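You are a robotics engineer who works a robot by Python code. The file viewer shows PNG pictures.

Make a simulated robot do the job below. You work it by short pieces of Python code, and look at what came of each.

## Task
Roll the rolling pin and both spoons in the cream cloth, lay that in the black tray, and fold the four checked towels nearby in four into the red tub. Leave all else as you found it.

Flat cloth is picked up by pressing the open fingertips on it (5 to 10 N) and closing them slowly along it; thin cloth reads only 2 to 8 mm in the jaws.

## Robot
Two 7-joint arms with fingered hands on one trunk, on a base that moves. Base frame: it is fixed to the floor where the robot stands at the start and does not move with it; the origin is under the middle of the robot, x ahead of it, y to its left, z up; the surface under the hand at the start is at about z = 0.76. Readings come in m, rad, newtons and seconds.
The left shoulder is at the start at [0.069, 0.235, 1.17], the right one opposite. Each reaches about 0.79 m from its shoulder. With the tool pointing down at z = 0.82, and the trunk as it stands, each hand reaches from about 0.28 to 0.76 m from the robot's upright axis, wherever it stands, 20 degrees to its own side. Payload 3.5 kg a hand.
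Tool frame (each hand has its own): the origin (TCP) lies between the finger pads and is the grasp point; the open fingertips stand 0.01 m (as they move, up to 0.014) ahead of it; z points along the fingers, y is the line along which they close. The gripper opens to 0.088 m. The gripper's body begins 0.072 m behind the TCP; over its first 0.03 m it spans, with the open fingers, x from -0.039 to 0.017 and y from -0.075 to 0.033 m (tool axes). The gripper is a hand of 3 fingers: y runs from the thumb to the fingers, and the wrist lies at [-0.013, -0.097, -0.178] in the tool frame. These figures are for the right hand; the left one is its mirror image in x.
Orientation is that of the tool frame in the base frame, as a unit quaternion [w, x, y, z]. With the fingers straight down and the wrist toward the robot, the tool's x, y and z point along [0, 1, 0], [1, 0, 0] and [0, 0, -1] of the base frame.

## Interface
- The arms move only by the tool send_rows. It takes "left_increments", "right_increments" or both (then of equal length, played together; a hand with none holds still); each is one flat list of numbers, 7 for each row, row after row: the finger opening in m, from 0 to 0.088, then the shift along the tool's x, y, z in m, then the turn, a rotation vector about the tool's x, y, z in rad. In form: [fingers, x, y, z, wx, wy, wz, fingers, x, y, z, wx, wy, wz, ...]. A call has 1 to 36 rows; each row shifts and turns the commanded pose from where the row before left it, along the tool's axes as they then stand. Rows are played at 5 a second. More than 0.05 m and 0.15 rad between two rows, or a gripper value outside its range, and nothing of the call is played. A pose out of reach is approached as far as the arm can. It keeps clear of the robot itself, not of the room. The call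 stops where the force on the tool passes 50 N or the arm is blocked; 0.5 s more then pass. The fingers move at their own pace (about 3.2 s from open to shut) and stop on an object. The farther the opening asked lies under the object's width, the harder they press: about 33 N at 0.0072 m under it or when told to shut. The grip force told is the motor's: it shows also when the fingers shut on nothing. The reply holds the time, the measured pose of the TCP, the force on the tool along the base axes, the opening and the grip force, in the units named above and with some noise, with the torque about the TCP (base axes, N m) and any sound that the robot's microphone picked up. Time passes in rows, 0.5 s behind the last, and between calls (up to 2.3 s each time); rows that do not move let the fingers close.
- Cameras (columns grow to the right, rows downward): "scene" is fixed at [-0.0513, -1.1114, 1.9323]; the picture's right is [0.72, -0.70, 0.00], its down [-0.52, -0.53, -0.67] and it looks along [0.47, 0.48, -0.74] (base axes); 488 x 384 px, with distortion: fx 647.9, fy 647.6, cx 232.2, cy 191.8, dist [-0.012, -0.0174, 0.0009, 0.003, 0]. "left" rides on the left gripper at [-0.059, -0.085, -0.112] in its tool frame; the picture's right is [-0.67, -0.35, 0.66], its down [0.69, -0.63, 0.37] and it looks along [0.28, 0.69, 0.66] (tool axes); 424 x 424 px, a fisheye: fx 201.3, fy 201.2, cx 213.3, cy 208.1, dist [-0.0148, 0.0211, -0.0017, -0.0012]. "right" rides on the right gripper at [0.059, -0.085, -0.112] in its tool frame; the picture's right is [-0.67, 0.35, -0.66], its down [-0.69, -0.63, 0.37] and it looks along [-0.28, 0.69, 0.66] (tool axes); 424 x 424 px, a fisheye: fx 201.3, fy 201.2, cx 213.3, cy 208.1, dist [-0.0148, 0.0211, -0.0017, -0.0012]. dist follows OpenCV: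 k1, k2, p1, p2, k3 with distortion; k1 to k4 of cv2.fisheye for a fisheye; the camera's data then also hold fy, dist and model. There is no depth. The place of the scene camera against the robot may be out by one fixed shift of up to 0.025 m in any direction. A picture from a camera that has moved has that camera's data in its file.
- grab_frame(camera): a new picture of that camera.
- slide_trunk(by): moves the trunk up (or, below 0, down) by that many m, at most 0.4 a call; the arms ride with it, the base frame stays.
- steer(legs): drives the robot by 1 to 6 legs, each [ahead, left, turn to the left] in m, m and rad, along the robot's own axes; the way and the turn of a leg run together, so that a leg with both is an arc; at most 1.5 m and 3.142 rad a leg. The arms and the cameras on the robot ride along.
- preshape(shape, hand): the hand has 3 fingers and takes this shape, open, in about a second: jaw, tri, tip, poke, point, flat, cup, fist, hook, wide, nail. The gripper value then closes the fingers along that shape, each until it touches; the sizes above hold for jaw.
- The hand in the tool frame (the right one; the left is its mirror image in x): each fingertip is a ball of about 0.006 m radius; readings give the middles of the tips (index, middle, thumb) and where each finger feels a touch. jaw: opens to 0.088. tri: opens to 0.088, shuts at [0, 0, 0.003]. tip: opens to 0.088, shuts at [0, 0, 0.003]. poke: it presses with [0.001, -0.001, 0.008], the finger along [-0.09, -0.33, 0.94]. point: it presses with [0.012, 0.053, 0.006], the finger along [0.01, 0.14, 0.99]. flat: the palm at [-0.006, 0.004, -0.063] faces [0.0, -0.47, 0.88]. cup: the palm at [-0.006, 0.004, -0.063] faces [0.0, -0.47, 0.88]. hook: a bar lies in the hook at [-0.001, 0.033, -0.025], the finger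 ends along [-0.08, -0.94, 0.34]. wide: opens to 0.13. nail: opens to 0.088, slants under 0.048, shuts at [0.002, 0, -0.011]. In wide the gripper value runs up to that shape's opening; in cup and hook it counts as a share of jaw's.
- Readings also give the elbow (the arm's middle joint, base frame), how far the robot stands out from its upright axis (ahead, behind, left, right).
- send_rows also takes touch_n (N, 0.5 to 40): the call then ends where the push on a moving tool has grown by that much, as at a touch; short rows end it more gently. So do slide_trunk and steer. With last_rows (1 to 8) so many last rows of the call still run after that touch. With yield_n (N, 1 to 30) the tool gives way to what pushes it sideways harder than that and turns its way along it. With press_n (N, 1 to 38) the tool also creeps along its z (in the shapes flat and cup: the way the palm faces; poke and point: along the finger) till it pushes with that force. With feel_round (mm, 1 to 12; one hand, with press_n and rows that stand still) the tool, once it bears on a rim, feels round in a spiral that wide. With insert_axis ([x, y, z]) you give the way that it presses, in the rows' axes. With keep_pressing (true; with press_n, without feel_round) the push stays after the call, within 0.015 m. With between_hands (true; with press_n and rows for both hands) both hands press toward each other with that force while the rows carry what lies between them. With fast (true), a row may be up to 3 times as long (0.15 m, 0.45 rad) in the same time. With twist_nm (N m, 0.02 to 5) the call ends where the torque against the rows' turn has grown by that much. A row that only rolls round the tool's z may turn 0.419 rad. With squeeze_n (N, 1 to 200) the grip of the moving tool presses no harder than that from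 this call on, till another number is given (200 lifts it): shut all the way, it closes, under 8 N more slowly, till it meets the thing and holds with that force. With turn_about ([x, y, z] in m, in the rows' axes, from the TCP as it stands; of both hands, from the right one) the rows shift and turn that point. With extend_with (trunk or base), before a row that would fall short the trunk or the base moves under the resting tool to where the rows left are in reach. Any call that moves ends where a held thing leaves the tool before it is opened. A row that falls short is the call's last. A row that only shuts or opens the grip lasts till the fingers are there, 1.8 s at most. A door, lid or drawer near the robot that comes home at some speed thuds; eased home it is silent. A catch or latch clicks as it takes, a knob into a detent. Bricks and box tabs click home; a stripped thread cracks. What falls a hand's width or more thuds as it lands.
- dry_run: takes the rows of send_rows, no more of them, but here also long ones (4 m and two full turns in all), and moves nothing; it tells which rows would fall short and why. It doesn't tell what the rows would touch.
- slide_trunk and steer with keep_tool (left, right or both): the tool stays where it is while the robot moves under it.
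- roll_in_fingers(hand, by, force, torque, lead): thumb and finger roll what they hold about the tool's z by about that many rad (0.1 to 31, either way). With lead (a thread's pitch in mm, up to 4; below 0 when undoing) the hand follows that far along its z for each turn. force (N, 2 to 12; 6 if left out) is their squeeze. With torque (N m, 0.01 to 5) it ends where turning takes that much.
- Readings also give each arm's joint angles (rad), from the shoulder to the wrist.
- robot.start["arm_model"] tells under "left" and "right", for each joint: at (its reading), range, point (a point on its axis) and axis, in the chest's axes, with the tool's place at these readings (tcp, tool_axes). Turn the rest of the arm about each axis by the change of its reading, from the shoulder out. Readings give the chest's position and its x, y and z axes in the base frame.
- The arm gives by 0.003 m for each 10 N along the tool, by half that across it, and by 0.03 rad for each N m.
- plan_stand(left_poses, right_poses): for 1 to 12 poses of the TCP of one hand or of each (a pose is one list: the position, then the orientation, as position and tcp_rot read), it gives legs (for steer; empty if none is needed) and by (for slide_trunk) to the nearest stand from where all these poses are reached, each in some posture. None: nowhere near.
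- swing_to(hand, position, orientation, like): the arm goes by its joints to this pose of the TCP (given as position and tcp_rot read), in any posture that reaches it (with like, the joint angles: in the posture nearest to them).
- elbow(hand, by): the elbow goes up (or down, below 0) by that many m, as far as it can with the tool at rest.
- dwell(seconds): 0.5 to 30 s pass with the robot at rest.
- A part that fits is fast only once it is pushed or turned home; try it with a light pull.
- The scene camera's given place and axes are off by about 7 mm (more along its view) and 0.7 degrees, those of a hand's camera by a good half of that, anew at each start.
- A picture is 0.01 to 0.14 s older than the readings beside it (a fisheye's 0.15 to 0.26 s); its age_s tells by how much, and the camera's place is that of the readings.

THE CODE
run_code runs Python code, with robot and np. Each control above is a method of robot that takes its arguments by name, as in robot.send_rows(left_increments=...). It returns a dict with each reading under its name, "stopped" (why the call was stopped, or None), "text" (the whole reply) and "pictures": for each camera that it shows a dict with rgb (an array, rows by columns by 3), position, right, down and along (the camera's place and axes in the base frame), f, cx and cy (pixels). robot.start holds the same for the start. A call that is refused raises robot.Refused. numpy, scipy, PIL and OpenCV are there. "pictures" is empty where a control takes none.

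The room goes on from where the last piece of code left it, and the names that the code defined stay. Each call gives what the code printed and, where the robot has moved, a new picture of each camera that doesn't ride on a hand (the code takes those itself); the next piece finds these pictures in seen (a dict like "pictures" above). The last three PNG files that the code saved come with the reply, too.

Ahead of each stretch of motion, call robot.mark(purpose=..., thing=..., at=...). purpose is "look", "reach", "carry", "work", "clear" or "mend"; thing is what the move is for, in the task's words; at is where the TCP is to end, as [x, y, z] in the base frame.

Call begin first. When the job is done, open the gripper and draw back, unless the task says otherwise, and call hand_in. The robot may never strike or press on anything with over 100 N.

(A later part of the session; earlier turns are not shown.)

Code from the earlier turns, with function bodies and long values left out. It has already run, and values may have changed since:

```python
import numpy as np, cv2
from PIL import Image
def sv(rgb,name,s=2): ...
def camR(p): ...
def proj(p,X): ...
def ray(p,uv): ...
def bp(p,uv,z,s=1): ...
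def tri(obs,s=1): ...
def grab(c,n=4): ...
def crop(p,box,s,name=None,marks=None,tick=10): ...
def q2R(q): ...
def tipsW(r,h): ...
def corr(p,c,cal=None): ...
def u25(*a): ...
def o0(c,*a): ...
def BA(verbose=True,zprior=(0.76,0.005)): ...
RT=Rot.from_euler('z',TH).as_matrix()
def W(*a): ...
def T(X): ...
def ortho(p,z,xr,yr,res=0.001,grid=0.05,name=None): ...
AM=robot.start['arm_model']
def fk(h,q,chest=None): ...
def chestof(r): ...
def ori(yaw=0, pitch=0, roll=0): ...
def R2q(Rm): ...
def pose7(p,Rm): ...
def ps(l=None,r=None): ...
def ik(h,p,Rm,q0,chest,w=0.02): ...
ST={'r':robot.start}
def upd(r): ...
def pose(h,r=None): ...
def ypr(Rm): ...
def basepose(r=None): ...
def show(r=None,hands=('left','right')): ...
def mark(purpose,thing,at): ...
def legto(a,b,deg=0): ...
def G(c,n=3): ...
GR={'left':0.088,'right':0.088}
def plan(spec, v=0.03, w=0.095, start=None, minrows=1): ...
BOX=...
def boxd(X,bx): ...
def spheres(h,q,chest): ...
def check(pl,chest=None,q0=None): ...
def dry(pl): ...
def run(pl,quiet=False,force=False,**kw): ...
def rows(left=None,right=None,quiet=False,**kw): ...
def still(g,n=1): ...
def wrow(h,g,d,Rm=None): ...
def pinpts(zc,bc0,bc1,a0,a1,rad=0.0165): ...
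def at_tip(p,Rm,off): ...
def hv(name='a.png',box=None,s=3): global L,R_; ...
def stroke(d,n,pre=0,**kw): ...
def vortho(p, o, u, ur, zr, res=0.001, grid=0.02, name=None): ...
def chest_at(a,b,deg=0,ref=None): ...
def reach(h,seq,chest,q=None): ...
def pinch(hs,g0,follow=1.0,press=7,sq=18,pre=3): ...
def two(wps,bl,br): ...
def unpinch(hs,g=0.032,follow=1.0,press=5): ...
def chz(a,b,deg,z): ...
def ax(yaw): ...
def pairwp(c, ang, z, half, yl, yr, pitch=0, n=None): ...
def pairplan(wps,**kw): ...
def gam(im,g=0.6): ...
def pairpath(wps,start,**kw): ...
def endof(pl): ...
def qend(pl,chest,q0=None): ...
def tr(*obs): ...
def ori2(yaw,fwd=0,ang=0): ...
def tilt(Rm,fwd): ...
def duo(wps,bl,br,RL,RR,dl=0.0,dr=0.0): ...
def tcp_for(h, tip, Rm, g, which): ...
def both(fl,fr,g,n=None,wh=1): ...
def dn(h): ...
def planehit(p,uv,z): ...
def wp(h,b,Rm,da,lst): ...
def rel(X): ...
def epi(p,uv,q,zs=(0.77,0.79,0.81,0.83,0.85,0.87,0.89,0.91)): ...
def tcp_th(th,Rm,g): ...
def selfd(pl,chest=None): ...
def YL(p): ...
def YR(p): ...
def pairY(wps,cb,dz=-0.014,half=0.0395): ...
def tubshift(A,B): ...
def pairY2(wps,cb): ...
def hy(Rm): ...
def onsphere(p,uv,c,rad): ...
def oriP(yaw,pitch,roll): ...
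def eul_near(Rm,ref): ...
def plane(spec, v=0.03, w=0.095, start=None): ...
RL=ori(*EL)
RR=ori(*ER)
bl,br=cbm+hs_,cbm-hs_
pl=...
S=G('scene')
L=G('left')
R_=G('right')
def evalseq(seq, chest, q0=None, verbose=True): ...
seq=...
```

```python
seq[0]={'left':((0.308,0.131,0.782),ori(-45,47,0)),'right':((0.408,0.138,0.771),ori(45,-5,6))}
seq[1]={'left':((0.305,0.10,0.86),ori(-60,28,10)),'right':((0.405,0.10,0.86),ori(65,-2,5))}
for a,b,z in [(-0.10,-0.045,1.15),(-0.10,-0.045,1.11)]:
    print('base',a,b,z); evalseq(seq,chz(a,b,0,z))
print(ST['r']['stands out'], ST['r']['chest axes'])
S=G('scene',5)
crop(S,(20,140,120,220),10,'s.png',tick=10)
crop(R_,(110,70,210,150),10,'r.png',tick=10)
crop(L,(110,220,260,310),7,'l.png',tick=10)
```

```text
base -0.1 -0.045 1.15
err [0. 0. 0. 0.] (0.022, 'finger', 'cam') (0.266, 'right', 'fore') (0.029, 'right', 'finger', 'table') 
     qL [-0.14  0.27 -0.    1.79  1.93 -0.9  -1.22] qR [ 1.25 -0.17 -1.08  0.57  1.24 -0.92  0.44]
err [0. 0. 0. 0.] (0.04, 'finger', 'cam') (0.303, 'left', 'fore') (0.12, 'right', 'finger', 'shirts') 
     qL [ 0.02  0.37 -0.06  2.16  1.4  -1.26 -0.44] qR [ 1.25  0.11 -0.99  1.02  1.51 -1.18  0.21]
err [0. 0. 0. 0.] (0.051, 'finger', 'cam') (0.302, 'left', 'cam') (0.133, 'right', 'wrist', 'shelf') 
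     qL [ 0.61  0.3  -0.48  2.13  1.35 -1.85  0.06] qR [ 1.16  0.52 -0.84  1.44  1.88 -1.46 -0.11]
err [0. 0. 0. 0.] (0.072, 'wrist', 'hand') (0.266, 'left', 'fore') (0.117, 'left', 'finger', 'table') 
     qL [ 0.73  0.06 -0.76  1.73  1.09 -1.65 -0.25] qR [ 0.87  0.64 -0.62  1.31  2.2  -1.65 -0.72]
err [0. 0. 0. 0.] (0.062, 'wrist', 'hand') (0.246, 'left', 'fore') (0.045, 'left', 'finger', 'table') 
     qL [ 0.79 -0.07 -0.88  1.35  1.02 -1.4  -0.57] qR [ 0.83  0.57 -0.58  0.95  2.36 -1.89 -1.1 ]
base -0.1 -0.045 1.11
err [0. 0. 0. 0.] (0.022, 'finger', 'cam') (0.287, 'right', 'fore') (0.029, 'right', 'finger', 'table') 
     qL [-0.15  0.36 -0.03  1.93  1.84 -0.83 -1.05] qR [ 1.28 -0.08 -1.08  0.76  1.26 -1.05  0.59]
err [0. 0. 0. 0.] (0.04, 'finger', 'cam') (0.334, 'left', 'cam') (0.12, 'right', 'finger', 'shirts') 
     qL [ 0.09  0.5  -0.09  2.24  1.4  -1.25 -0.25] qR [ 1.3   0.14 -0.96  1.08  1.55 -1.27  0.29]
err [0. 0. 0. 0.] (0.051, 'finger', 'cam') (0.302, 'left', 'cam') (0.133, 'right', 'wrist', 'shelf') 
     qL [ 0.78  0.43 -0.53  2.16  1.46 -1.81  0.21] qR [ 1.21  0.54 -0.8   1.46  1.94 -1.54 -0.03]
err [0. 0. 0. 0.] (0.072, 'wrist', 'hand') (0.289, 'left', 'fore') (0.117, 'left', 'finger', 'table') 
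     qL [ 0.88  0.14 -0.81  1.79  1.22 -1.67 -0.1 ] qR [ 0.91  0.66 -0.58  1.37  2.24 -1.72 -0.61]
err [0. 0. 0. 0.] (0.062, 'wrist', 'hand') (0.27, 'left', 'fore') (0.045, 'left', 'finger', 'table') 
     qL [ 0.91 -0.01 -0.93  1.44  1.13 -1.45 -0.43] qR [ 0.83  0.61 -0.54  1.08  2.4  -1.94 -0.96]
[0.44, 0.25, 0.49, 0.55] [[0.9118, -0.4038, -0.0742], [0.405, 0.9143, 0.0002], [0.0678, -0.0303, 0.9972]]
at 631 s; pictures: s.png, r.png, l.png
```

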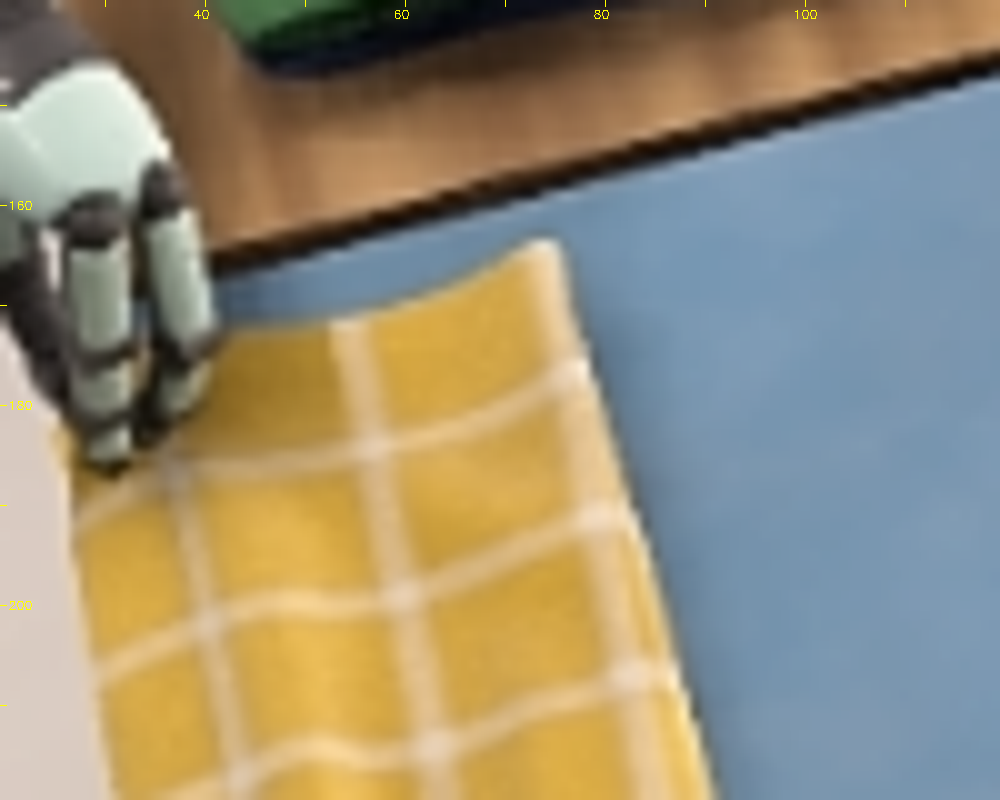

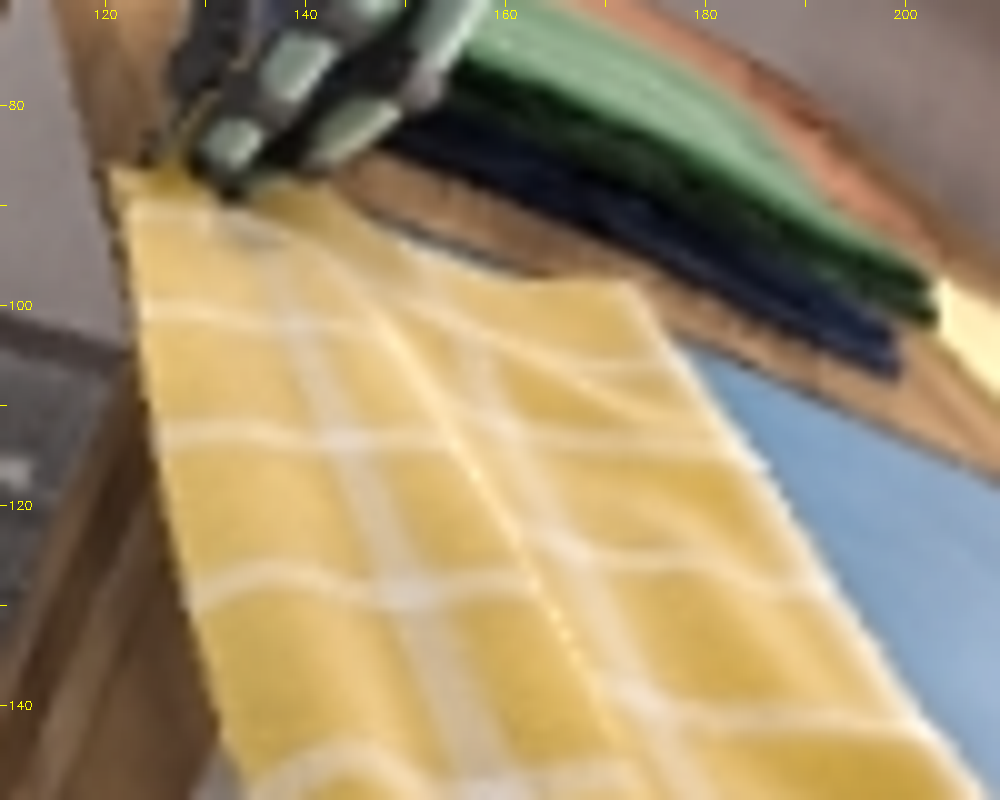

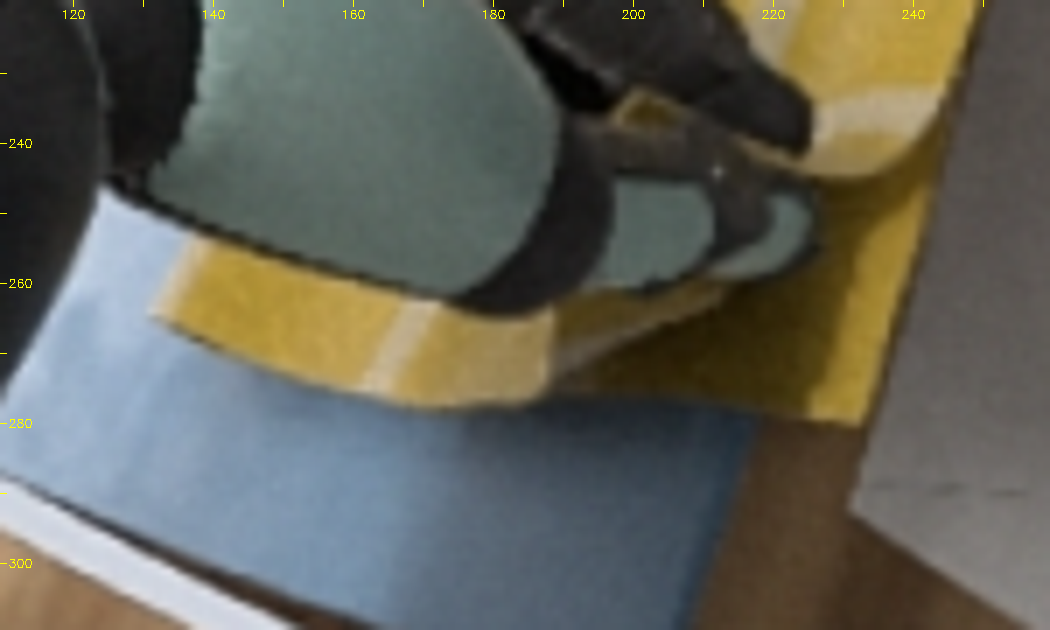

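```python
print(tr((S,(74,164)),(R_,(172.5,98.5)),(L,(131.5,264.5))))
print(planehit(L,(233,280),0.762),planehit(L,(218,280),0.76))
def fing(h,g=None):
    p,Rm=pose(h); g=GR[h] if g is None else g
    x=0.002*(1 if h=='left' else -1)
    return p+Rm@np.array([x,(g/2+0.0062),0.003])
fl,fr=fing('left',0),fing('right',0); print(fl,fr)
Rl0=pose('left')[1]; Rr0=pose('right')[1]
RN=ori(-45,46,0)
pl=plan({'left':[(tcp_for('left',fl,Rl0,0.02,1),Rl0,0.02,4),(tcp_for('left',fl+[0,0,0.001],ori(-50,22,-8),0.042,1),ori(-50,22,-8),0.042,4),(tcp_for('left',(0.276,0.148,0.741),RN,0.042,-1),RN,0.042,4)],
         'right':[(tcp_for('right',fr,Rr0,0.02,1),Rr0,0.02,4),(tcp_for('right',fr+[0,0,0.002],Rr0,0.036,1),Rr0,0.036,4),((0.30,-0.225,0.83),ori(44,10,10),0.036,4)]},v=0.02)
check(pl); print(dry(pl))
for k in range(len(pl['left']['P'])):
    g=pl['left']['rows'][k-1][0] if k else 0; P=pl['left']['P'][k]; Rm=pl['left']['R'][k]
    print(k,np.round(P+Rm@[0,-(g/2+0.0062),0.003],3),np.round(P+Rm@[0.002,(g/2+0.0062),0.003],3))
```

```text
[0.4117 0.1573 0.775 ] [array([-1.1,  0.1]), array([1.1, 0.6]), array([-0.1,  0.8])]
[0.4117 0.1573 0.775 ]
[0.284 0.153 0.762] [0.299 0.154 0.76 ]
[0.3078 0.124  0.7747] [ 0.3035 -0.2151  0.7756]
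left rows 13 ikerr 0.0000 q [-0.14  0.2   0.02  1.51  2.12 -1.01 -1.55] {'table': (0.044, 'finger', 6), 'shirts': (0.046, 'wrist', 0)}
right rows 13 ikerr 0.0000 q [ 0.38  1.05 -0.8   1.92  1.3  -0.61  0.12] {'table': (0.046, 'finger', 6)}
every row is in reach
0 [0.299 0.132 0.772] [0.308 0.124 0.775]
1 [0.296 0.135 0.772] [0.308 0.123 0.775]
2 [0.293 0.139 0.771] [0.308 0.123 0.775]
3 [0.29  0.144 0.769] [0.308 0.124 0.775]
4 [0.287 0.148 0.768] [0.308 0.124 0.775]
5 [0.283 0.152 0.766] [0.308 0.124 0.774]
6 [0.28  0.156 0.763] [0.307 0.125 0.774]
7 [0.276 0.159 0.76 ] [0.307 0.125 0.775]
8 [0.274 0.161 0.756] [0.308 0.124 0.776]
9 [0.274 0.16  0.753] [0.307 0.124 0.776]
10 [0.274 0.157 0.749] [0.306 0.124 0.777]
11 [0.275 0.153 0.745] [0.306 0.123 0.779]
12 [0.275 0.15  0.742] [0.305 0.123 0.78 ]
13 [0.276 0.148 0.741] [0.304 0.123 0.78 ]
at 631 s; pictures: scene
```

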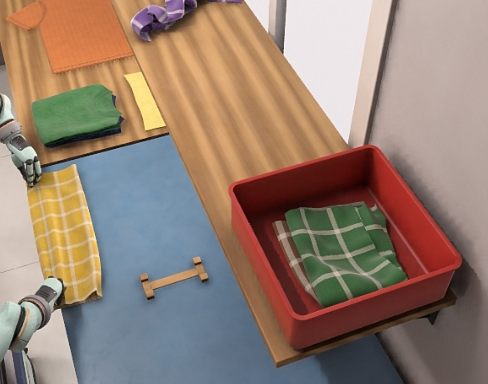

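```python
pl=plan({'left':[(tcp_for('left',fl+[0,0,0.002],Rl0,0.021,1),Rl0,0.021,4),(tcp_for('left',fl+[0,0,0.004],Rl0,0.043,1),Rl0,0.043,4),(tcp_for('left',(0.277,0.147,0.741),RN,0.043,-1),RN,0.043,6)],
         'right':[(tcp_for('right',fr+[0,0,0.002],Rr0,0.021,1),Rr0,0.021,4),(tcp_for('right',fr+[0,0,0.004],Rr0,0.038,1),Rr0,0.038,4),((0.32,-0.20,0.87),ori(44,8,10),0.038,6)]},v=0.02)
mark('clear','yellow checked towel: first fold let go',(0.29,0.135,0.76))
run(pl)
S=G('scene');L=G('left');R_=G('right')
crop(S,(0,140,170,330),5,'s.png',tick=20)
Image.fromarray(np.hstack([crop(L,(0,0,424,424),1.8,tick=20),crop(R_,(0,0,424,424),1.8,tick=20)])).save('lr.png')
crop(L,(150,160,330,310),6,'l.png',tick=10)
```

```text
t=634.2 stopped: None base [-0.1   -0.045  0.093] chest [-0.107 -0.048  1.215] trunk [-0.29, 0.165]
  left [0.2892 0.1355 0.7626] ypr [-44.9  46.1   0.1] gap 0.0427 gF 0.1 F [-2.3  1.9  0. ] elb [-0.109  0.265  0.922] q [-0.14  0.24 -0.02  1.51  2.16 -0.96 -1.58]
  right [ 0.3212 -0.2001  0.8698] ypr [44.3  7.9  9.7] gap 0.0381 gF 0.0 F [ 0.4 -0.2  0.5] elb [ 0.07  -0.521  1.073] q [ 0.52  1.03 -0.82  1.97  1.28 -0.78  0.35]
  > left joints allow a turn about the tool's z of: [6.283, -0.698]
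  > right joints allow a turn about the tool's z of: [1.92, -4.363]
at 634 s; pictures: scene, s.png, lr.png, l.png
```

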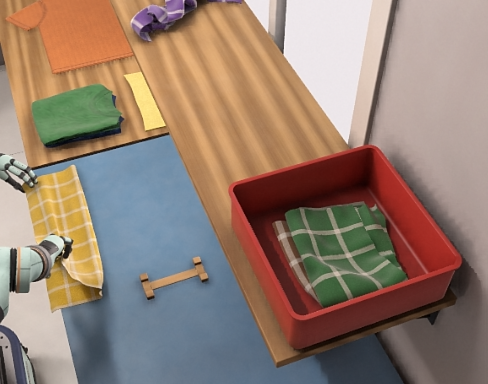

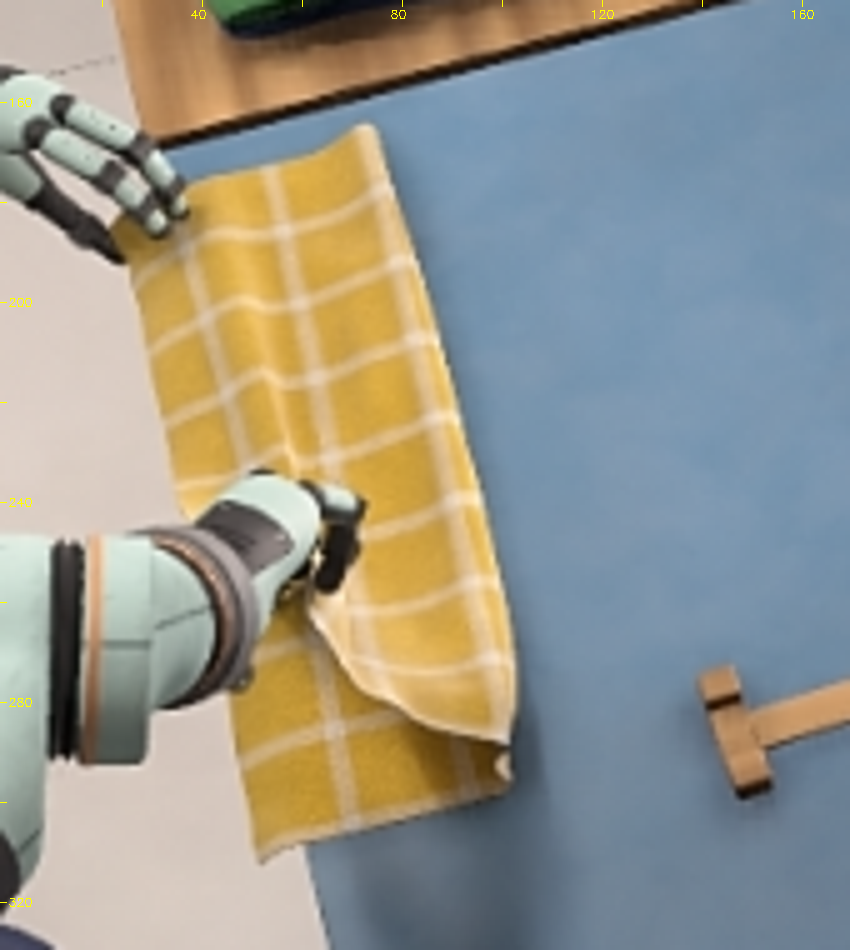

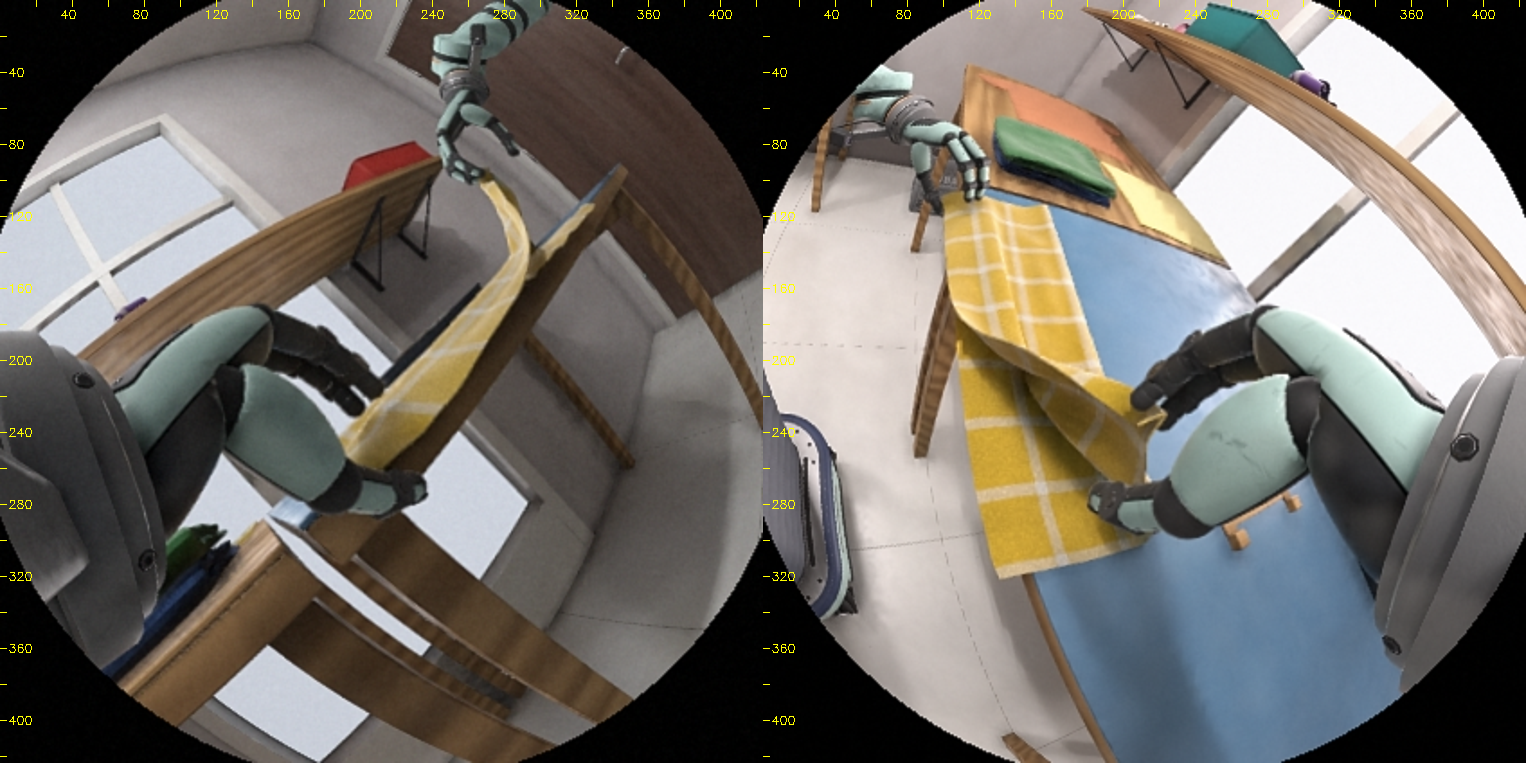

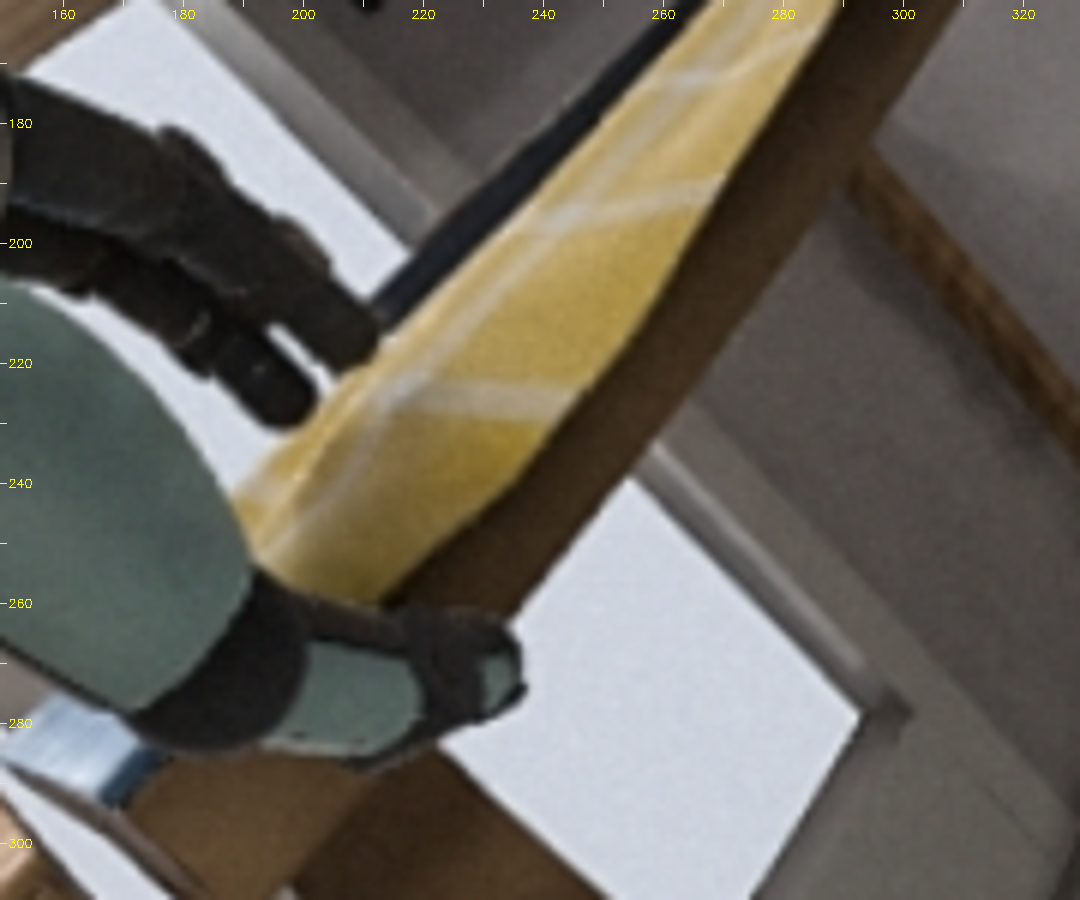

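```python
R_=G('right',5);L=G('left',5)
crop(R_,(160,180,270,290),9,'r.png',tick=10)
crop(L,(230,55,310,135),10,'l.png',tick=10)
print(ST['r']['text'])
```

```text
clock: 634.2
left_position: [0.3193, 0.0056, 0.7626]
left_tcp_rot: [0.385, 0.905, 0.168, 0.072]
left_ft_force: [-1.3, 2.7, 0.0]
left_ft_torque: [-0.03, -0.09, 0.3]
left_finger_gap: 0.0427
left_grip_force: 0.1
left_shape: jaw
left_fingertips: [[-0.0052, 0.0261, 0.0033], [0.0084, 0.0278, 0.0027], [0.0001, -0.0283, 0.0025]]
left_joint angles: [-0.145, 0.241, -0.023, 1.511, 2.164, -0.955, -1.585]
left_elbow: [0.009, 0.286, 0.922]
right_position: [0.2115, -0.3138, 0.8698]
right_tcp_rot: [-0.03, 0.564, 0.819, 0.105]
right_ft_force: [0.3, -0.4, 0.5]
right_ft_torque: [-0.04, 0.14, -0.13]
right_finger_gap: 0.0381
right_grip_force: 0.0
right_shape: jaw
right_fingertips: [[0.0042, 0.0239, 0.0024], [-0.0094, 0.0249, 0.0037], [0.0, -0.0251, 0.0014]]
right_joint angles: [0.524, 1.031, -0.817, 1.974, 1.285, -0.784, 0.347]
right_elbow: [-0.149, -0.504, 1.073]
left joints allow a turn about the tool's z of: [6.283, -0.698]
right joints allow a turn about the tool's z of: [1.92, -4.363]
trunk travel left (down, up): [-0.29, 0.165]
robot x, y, heading: [-0.1095, 0.0, -0.419]
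stands out: [0.47, 0.25, 0.39, 0.55]
chest position: [-0.1167, 0.0001, 1.2149]
chest axes: [[0.9118, -0.4038, -0.0743], [0.405, 0.9143, 0.0003], [0.0679, -0.0304, 0.9972]]
at 634 s; pictures: r.png, l.png
```

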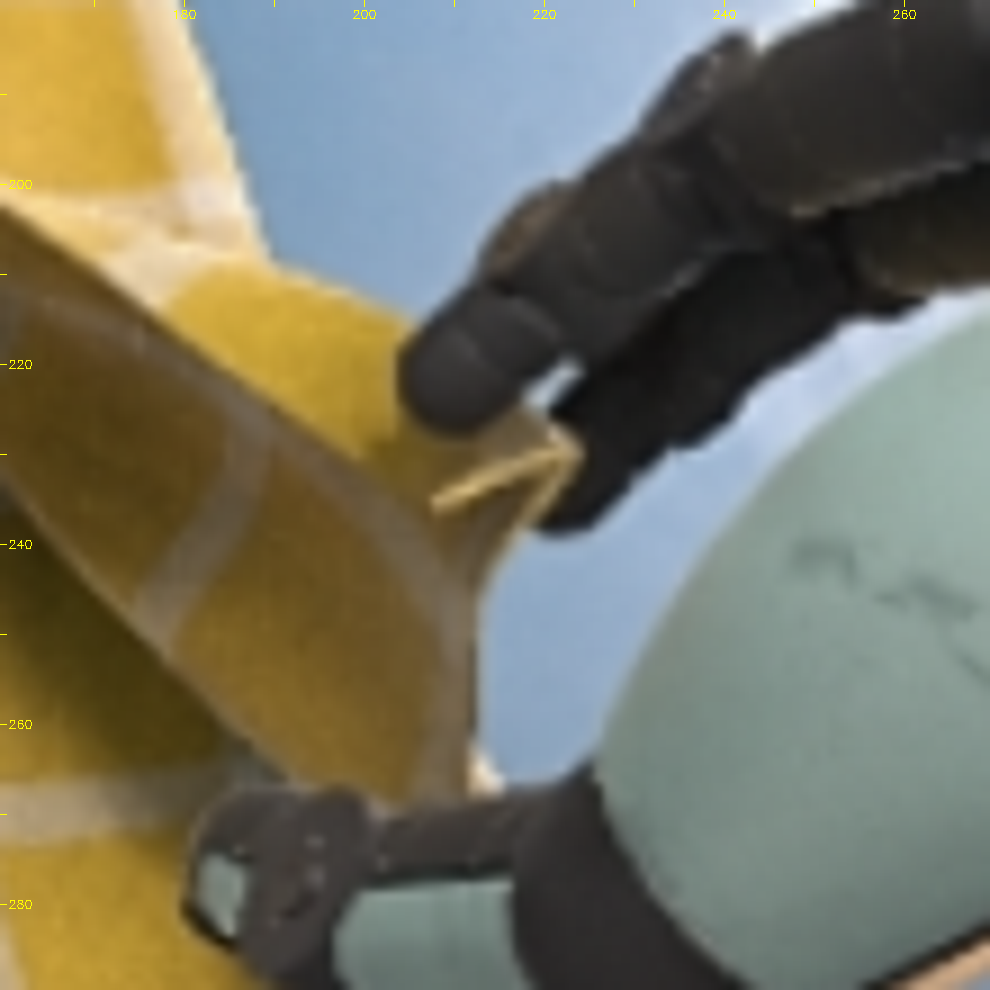

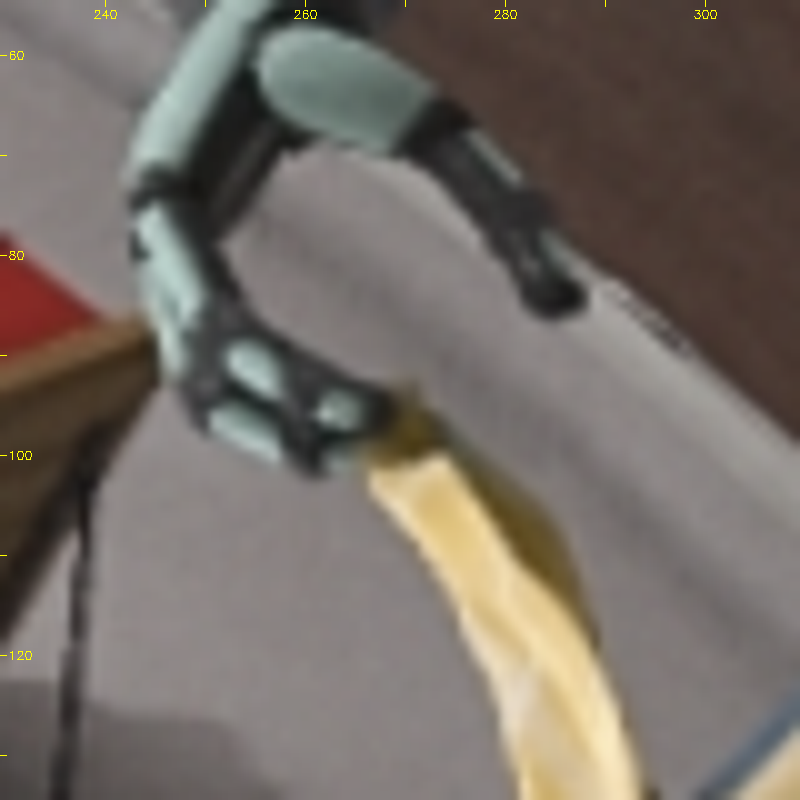

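```python
Rq=ori(44,8,10)
pl=plan({'right':[(tcp_for('right',(0.325,-0.203,0.82),Rq,0.06,1),Rq,0.06,5),(tcp_for('right',(0.305,-0.216,0.779),Rq,0.088,1),Rq,0.088,6)]},v=0.02)
mark('mend','yellow checked towel: corner caught on the fingertips laid back',(0.27,-0.25,0.775))
run(pl)
print(ST['r']['right_fingertips'])
S=G('scene');R_=G('right',5)
crop(S,(0,140,170,330),5,'s.png',tick=20)
crop(R_,(120,130,280,300),6,'r.png',tick=10)
```

```text
t=637.0 stopped: None base [-0.1   -0.045  0.093] chest [-0.107 -0.048  1.215] trunk [-0.29, 0.165]
  right [ 0.2672 -0.2496  0.7748] ypr [43.8  7.7 10.2] gap 0.088 gF 0.0 F [1.9 1.5 1.3] elb [ 0.016 -0.534  1.058] q [ 0.3   1.06 -0.88  1.86  1.28 -0.48 -0.  ]
  > right joints allow a turn about the tool's z of: [2.094, 0.0]
[[0.0049, 0.0498, 0.0024], [-0.0097, 0.0501, 0.0025], [-0.0004, -0.0503, 0.0007]]
at 637 s; pictures: scene, s.png, r.png
```

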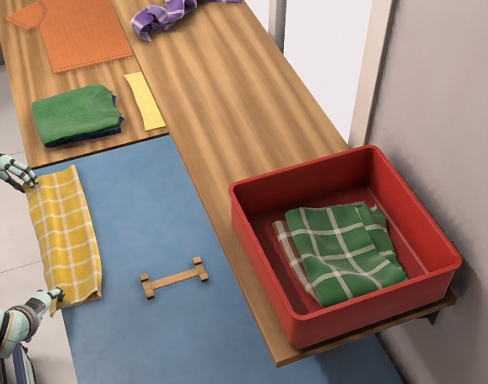

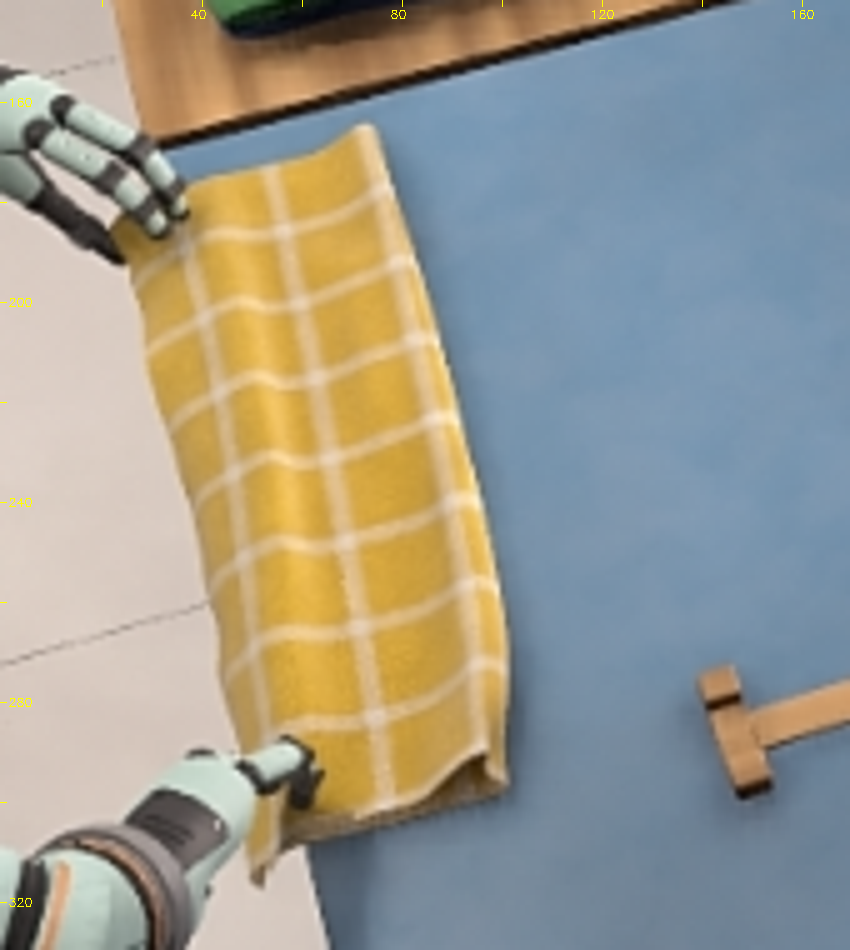

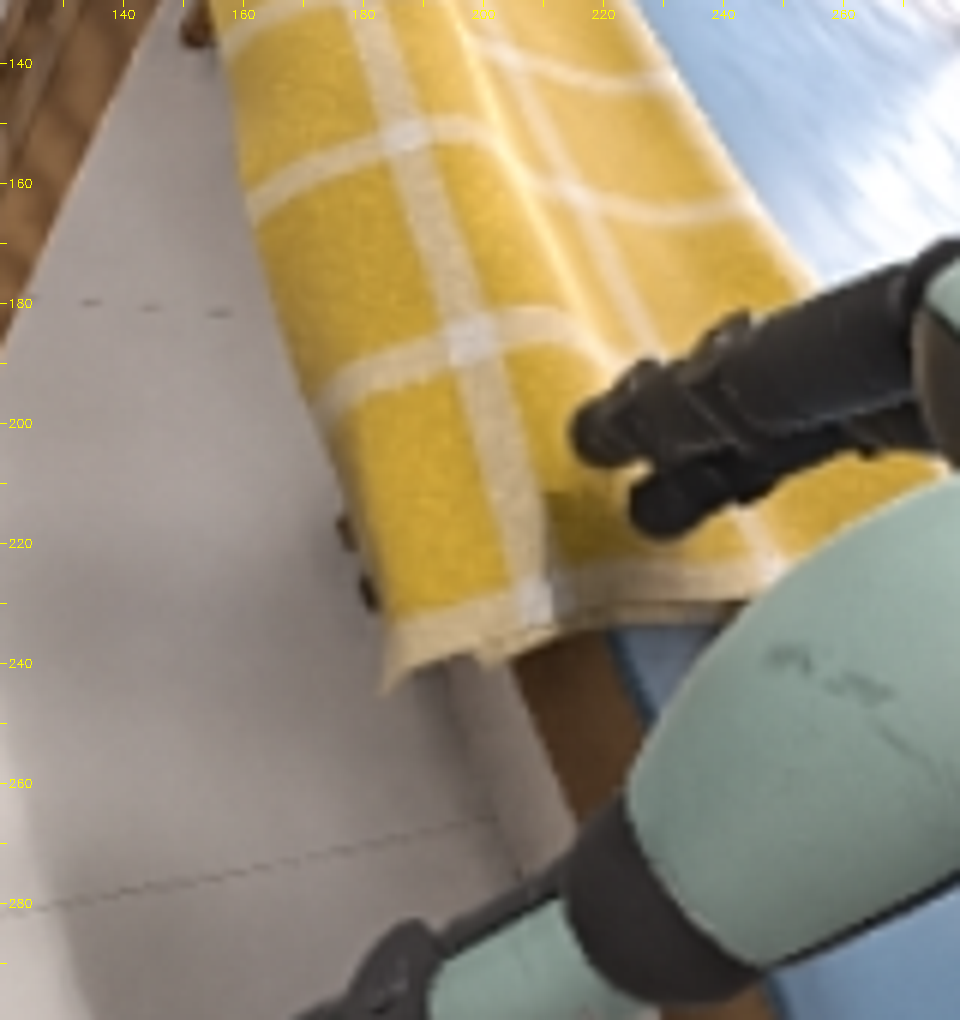

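```python
S=G('scene',5);L=G('left',5)
crop(S,(30,270,90,330),14,'s.png',tick=10)
crop(L,(230,80,350,220),7,'l.png',tick=10)
print(tr((S,(52,317)),(R_,(183.5,244.5))))
print(planehit(R_,(200.5,240.5),0.76),planehit(R_,(200.5,240.5),0.755),planehit(R_,(221,235),0.76))
```

```text
[ 0.2842 -0.2272  0.7283] [array([ 0. , -0.5]), array([-0.2,  1.2])]
[ 0.2842 -0.2272  0.7283]
[ 0.28  -0.237  0.76 ] [ 0.284 -0.235  0.755] [ 0.306 -0.234  0.76 ]
at 637 s; pictures: s.png, l.png
```

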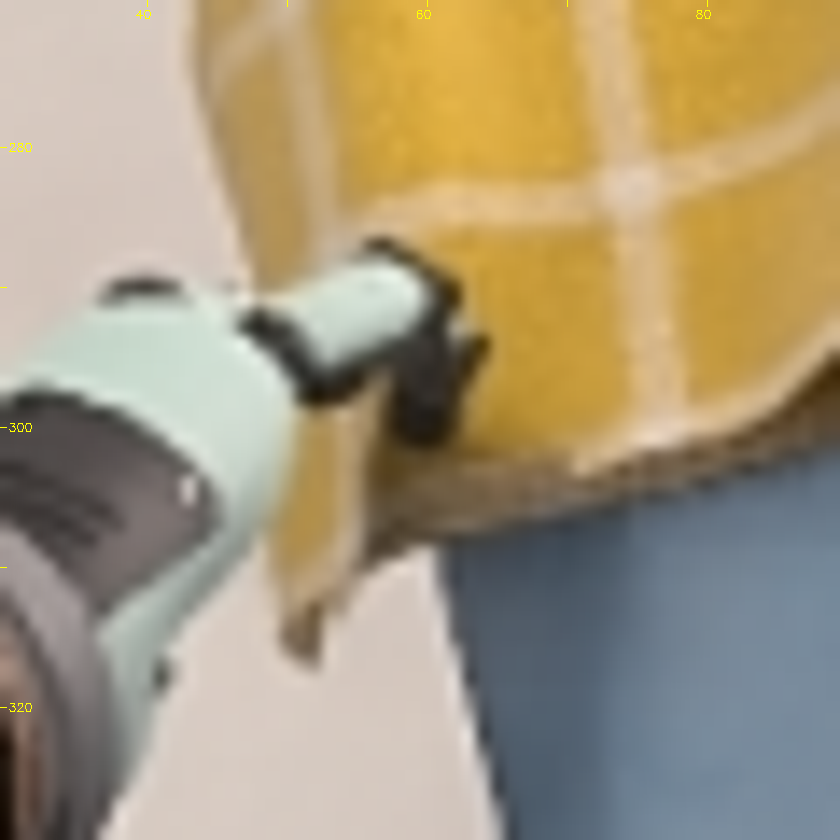

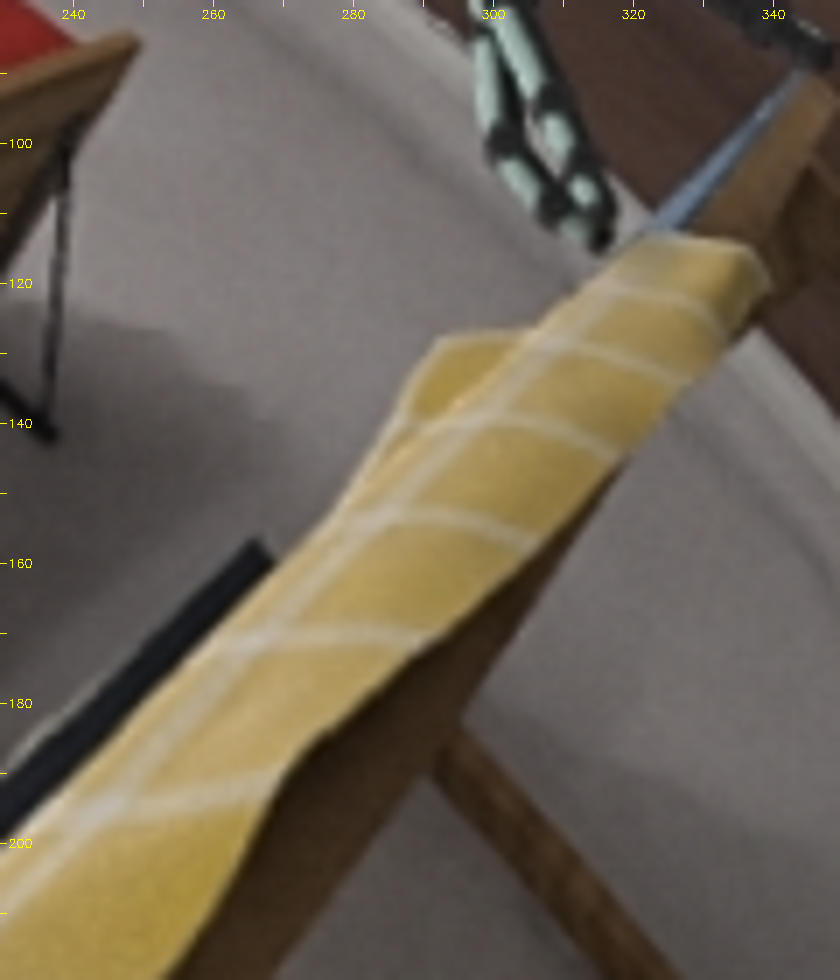

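```python
Rq=ori(44,5,0)
pl=plan({'right':[(tcp_for('right',(0.312,-0.198,0.773),Rq,0.075,1),Rq,0.075,4)]},v=0.02)
mark('mend','yellow checked towel: top layer smoothed back',(0.29,-0.23,0.77))
run(pl,quiet=True)
r=rows(right=still(0.075,2)+[wrow('right',0.075,(0.004,0,0))]*3,press_n=3)
print(fing('right'))
S=G('scene');R_=G('right',5)
crop(S,(0,140,170,330),5,'s.png',tick=20)
crop(R_,(120,130,280,300),6,'r.png',tick=10)
```

```text
t=639.8 stopped: None base [-0.1   -0.045  0.093] chest [-0.107 -0.048  1.215] trunk [-0.29, 0.165]
  right [ 0.2917 -0.2263  0.7688] ypr [44.   5.5  0.2] gap 0.0788 gF 0.2 F [ 0.4  0.9 -1.3] elb [ 0.017 -0.503  1.017] q [ 0.28  0.89 -0.79  1.88  0.89 -0.73  0.28]
  > right joints allow a turn about the tool's z of: [1.571, -5.236]
[ 0.3246 -0.1973  0.77  ]
at 640 s; pictures: scene, s.png, r.png
```

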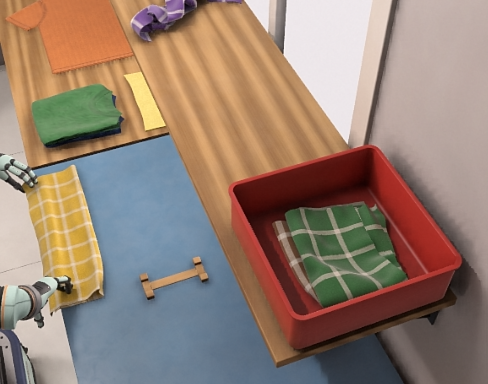

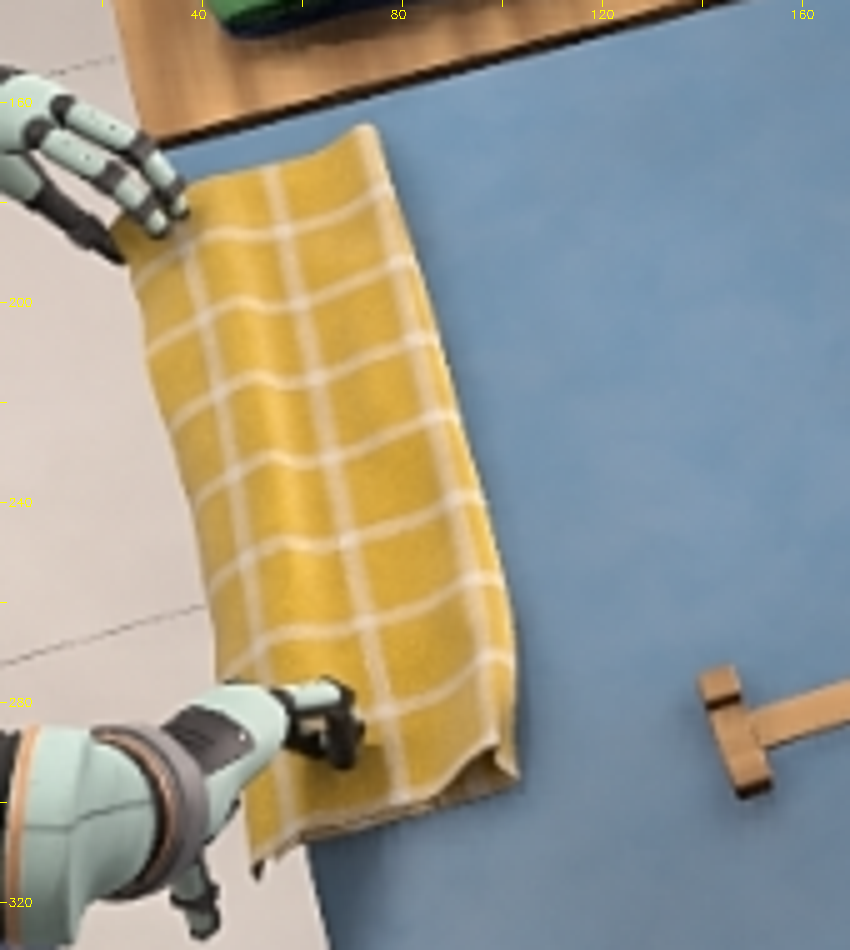

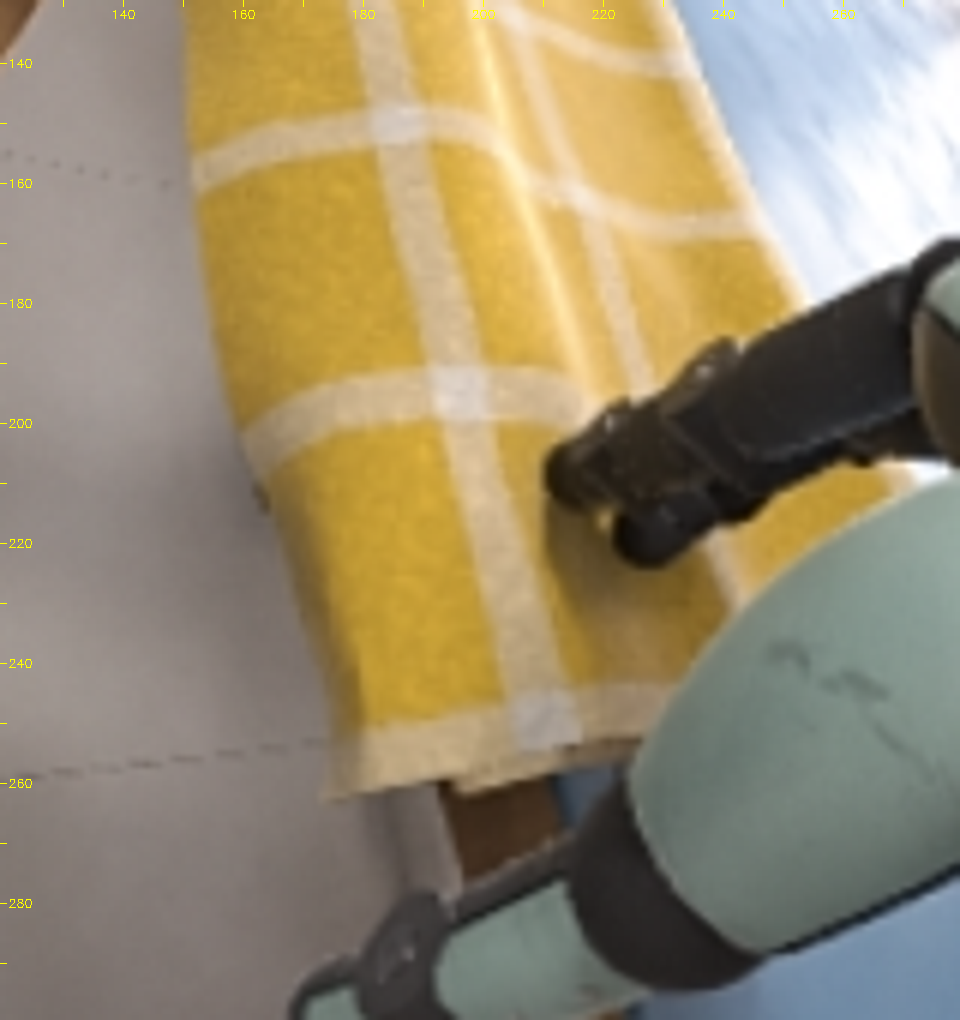

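```python
path=[((0.286,0.137,0.745),0.042,2),((0.288,0.135,0.766),0.029,3),((0.295,0.134,0.776),0.016,3),((0.304,0.134,0.779),0.0,3),((0.304,0.134,0.779),0.0,2)]
p0=pose('right')[0]
rp=[((0.293,-0.226,0.79),ori(44,5,0),0.072),((0.31,-0.20,0.835),ori(44,4,1),0.06),((0.35,-0.13,0.86),ori(45,1,3),0.048),((0.385,-0.06,0.86),ori(45,-2,5),0.036),((0.395,-0.03,0.855),ori(45,-3,5),0.036)]
pl=plan({'left':[(tcp_for('left',t,RN,g,-1),RN,g,n) for t,g,n in path],'right':[x+(n,) for x,(t,g,n) in zip(rp,path)]},v=0.03)
check(pl)
mark('reach','yellow checked towel: near left corner, both layers',(0.307,0.131,0.783))
run(pl,squeeze_n=20)
S=G('scene');L=G('left',5);R_=G('right')
crop(S,(0,140,170,330),5,'s.png',tick=20)
crop(L,(150,160,330,310),6,'l.png',tick=10)
crop(R_,(40,90,240,250),5,'r.png',tick=10)
```

```text
left rows 13 ikerr 0.0000 q [-0.11  0.27 -0.05  1.57  2.1  -0.89 -1.49] {'table': (0.048, 'finger', 0)}
right rows 13 ikerr 0.0000 q [ 0.88  0.39 -0.91  1.45  1.15 -1.23  0.6 ] {'table': (0.035, 'finger', 0)}
t=643.6 stopped: None base [-0.1   -0.045  0.093] chest [-0.106 -0.047  1.215] trunk [-0.29, 0.165]
  left [0.306  0.1326 0.786 ] ypr [-44.8  46.1   0. ] gap 0.0 gF 20.0 F [-1.3  2.7 -1.1] elb [-0.101  0.274  0.923] q [-0.12  0.27 -0.04  1.58  2.1  -0.89 -1.49]
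  right [ 0.3961 -0.03    0.854 ] ypr [45.2 -3.1  4.8] gap 0.0351 gF 0.0 F [0.8 0.7 0.1] elb [ 0.181 -0.343  1.035] q [ 0.89  0.4  -0.91  1.46  1.15 -1.23  0.61]
  > left joints allow a turn about the tool's z of: [6.283, -0.698]
  > right joints allow a turn about the tool's z of: [1.745, -1.396]
at 644 s; pictures: scene, s.png, l.png, r.png
```

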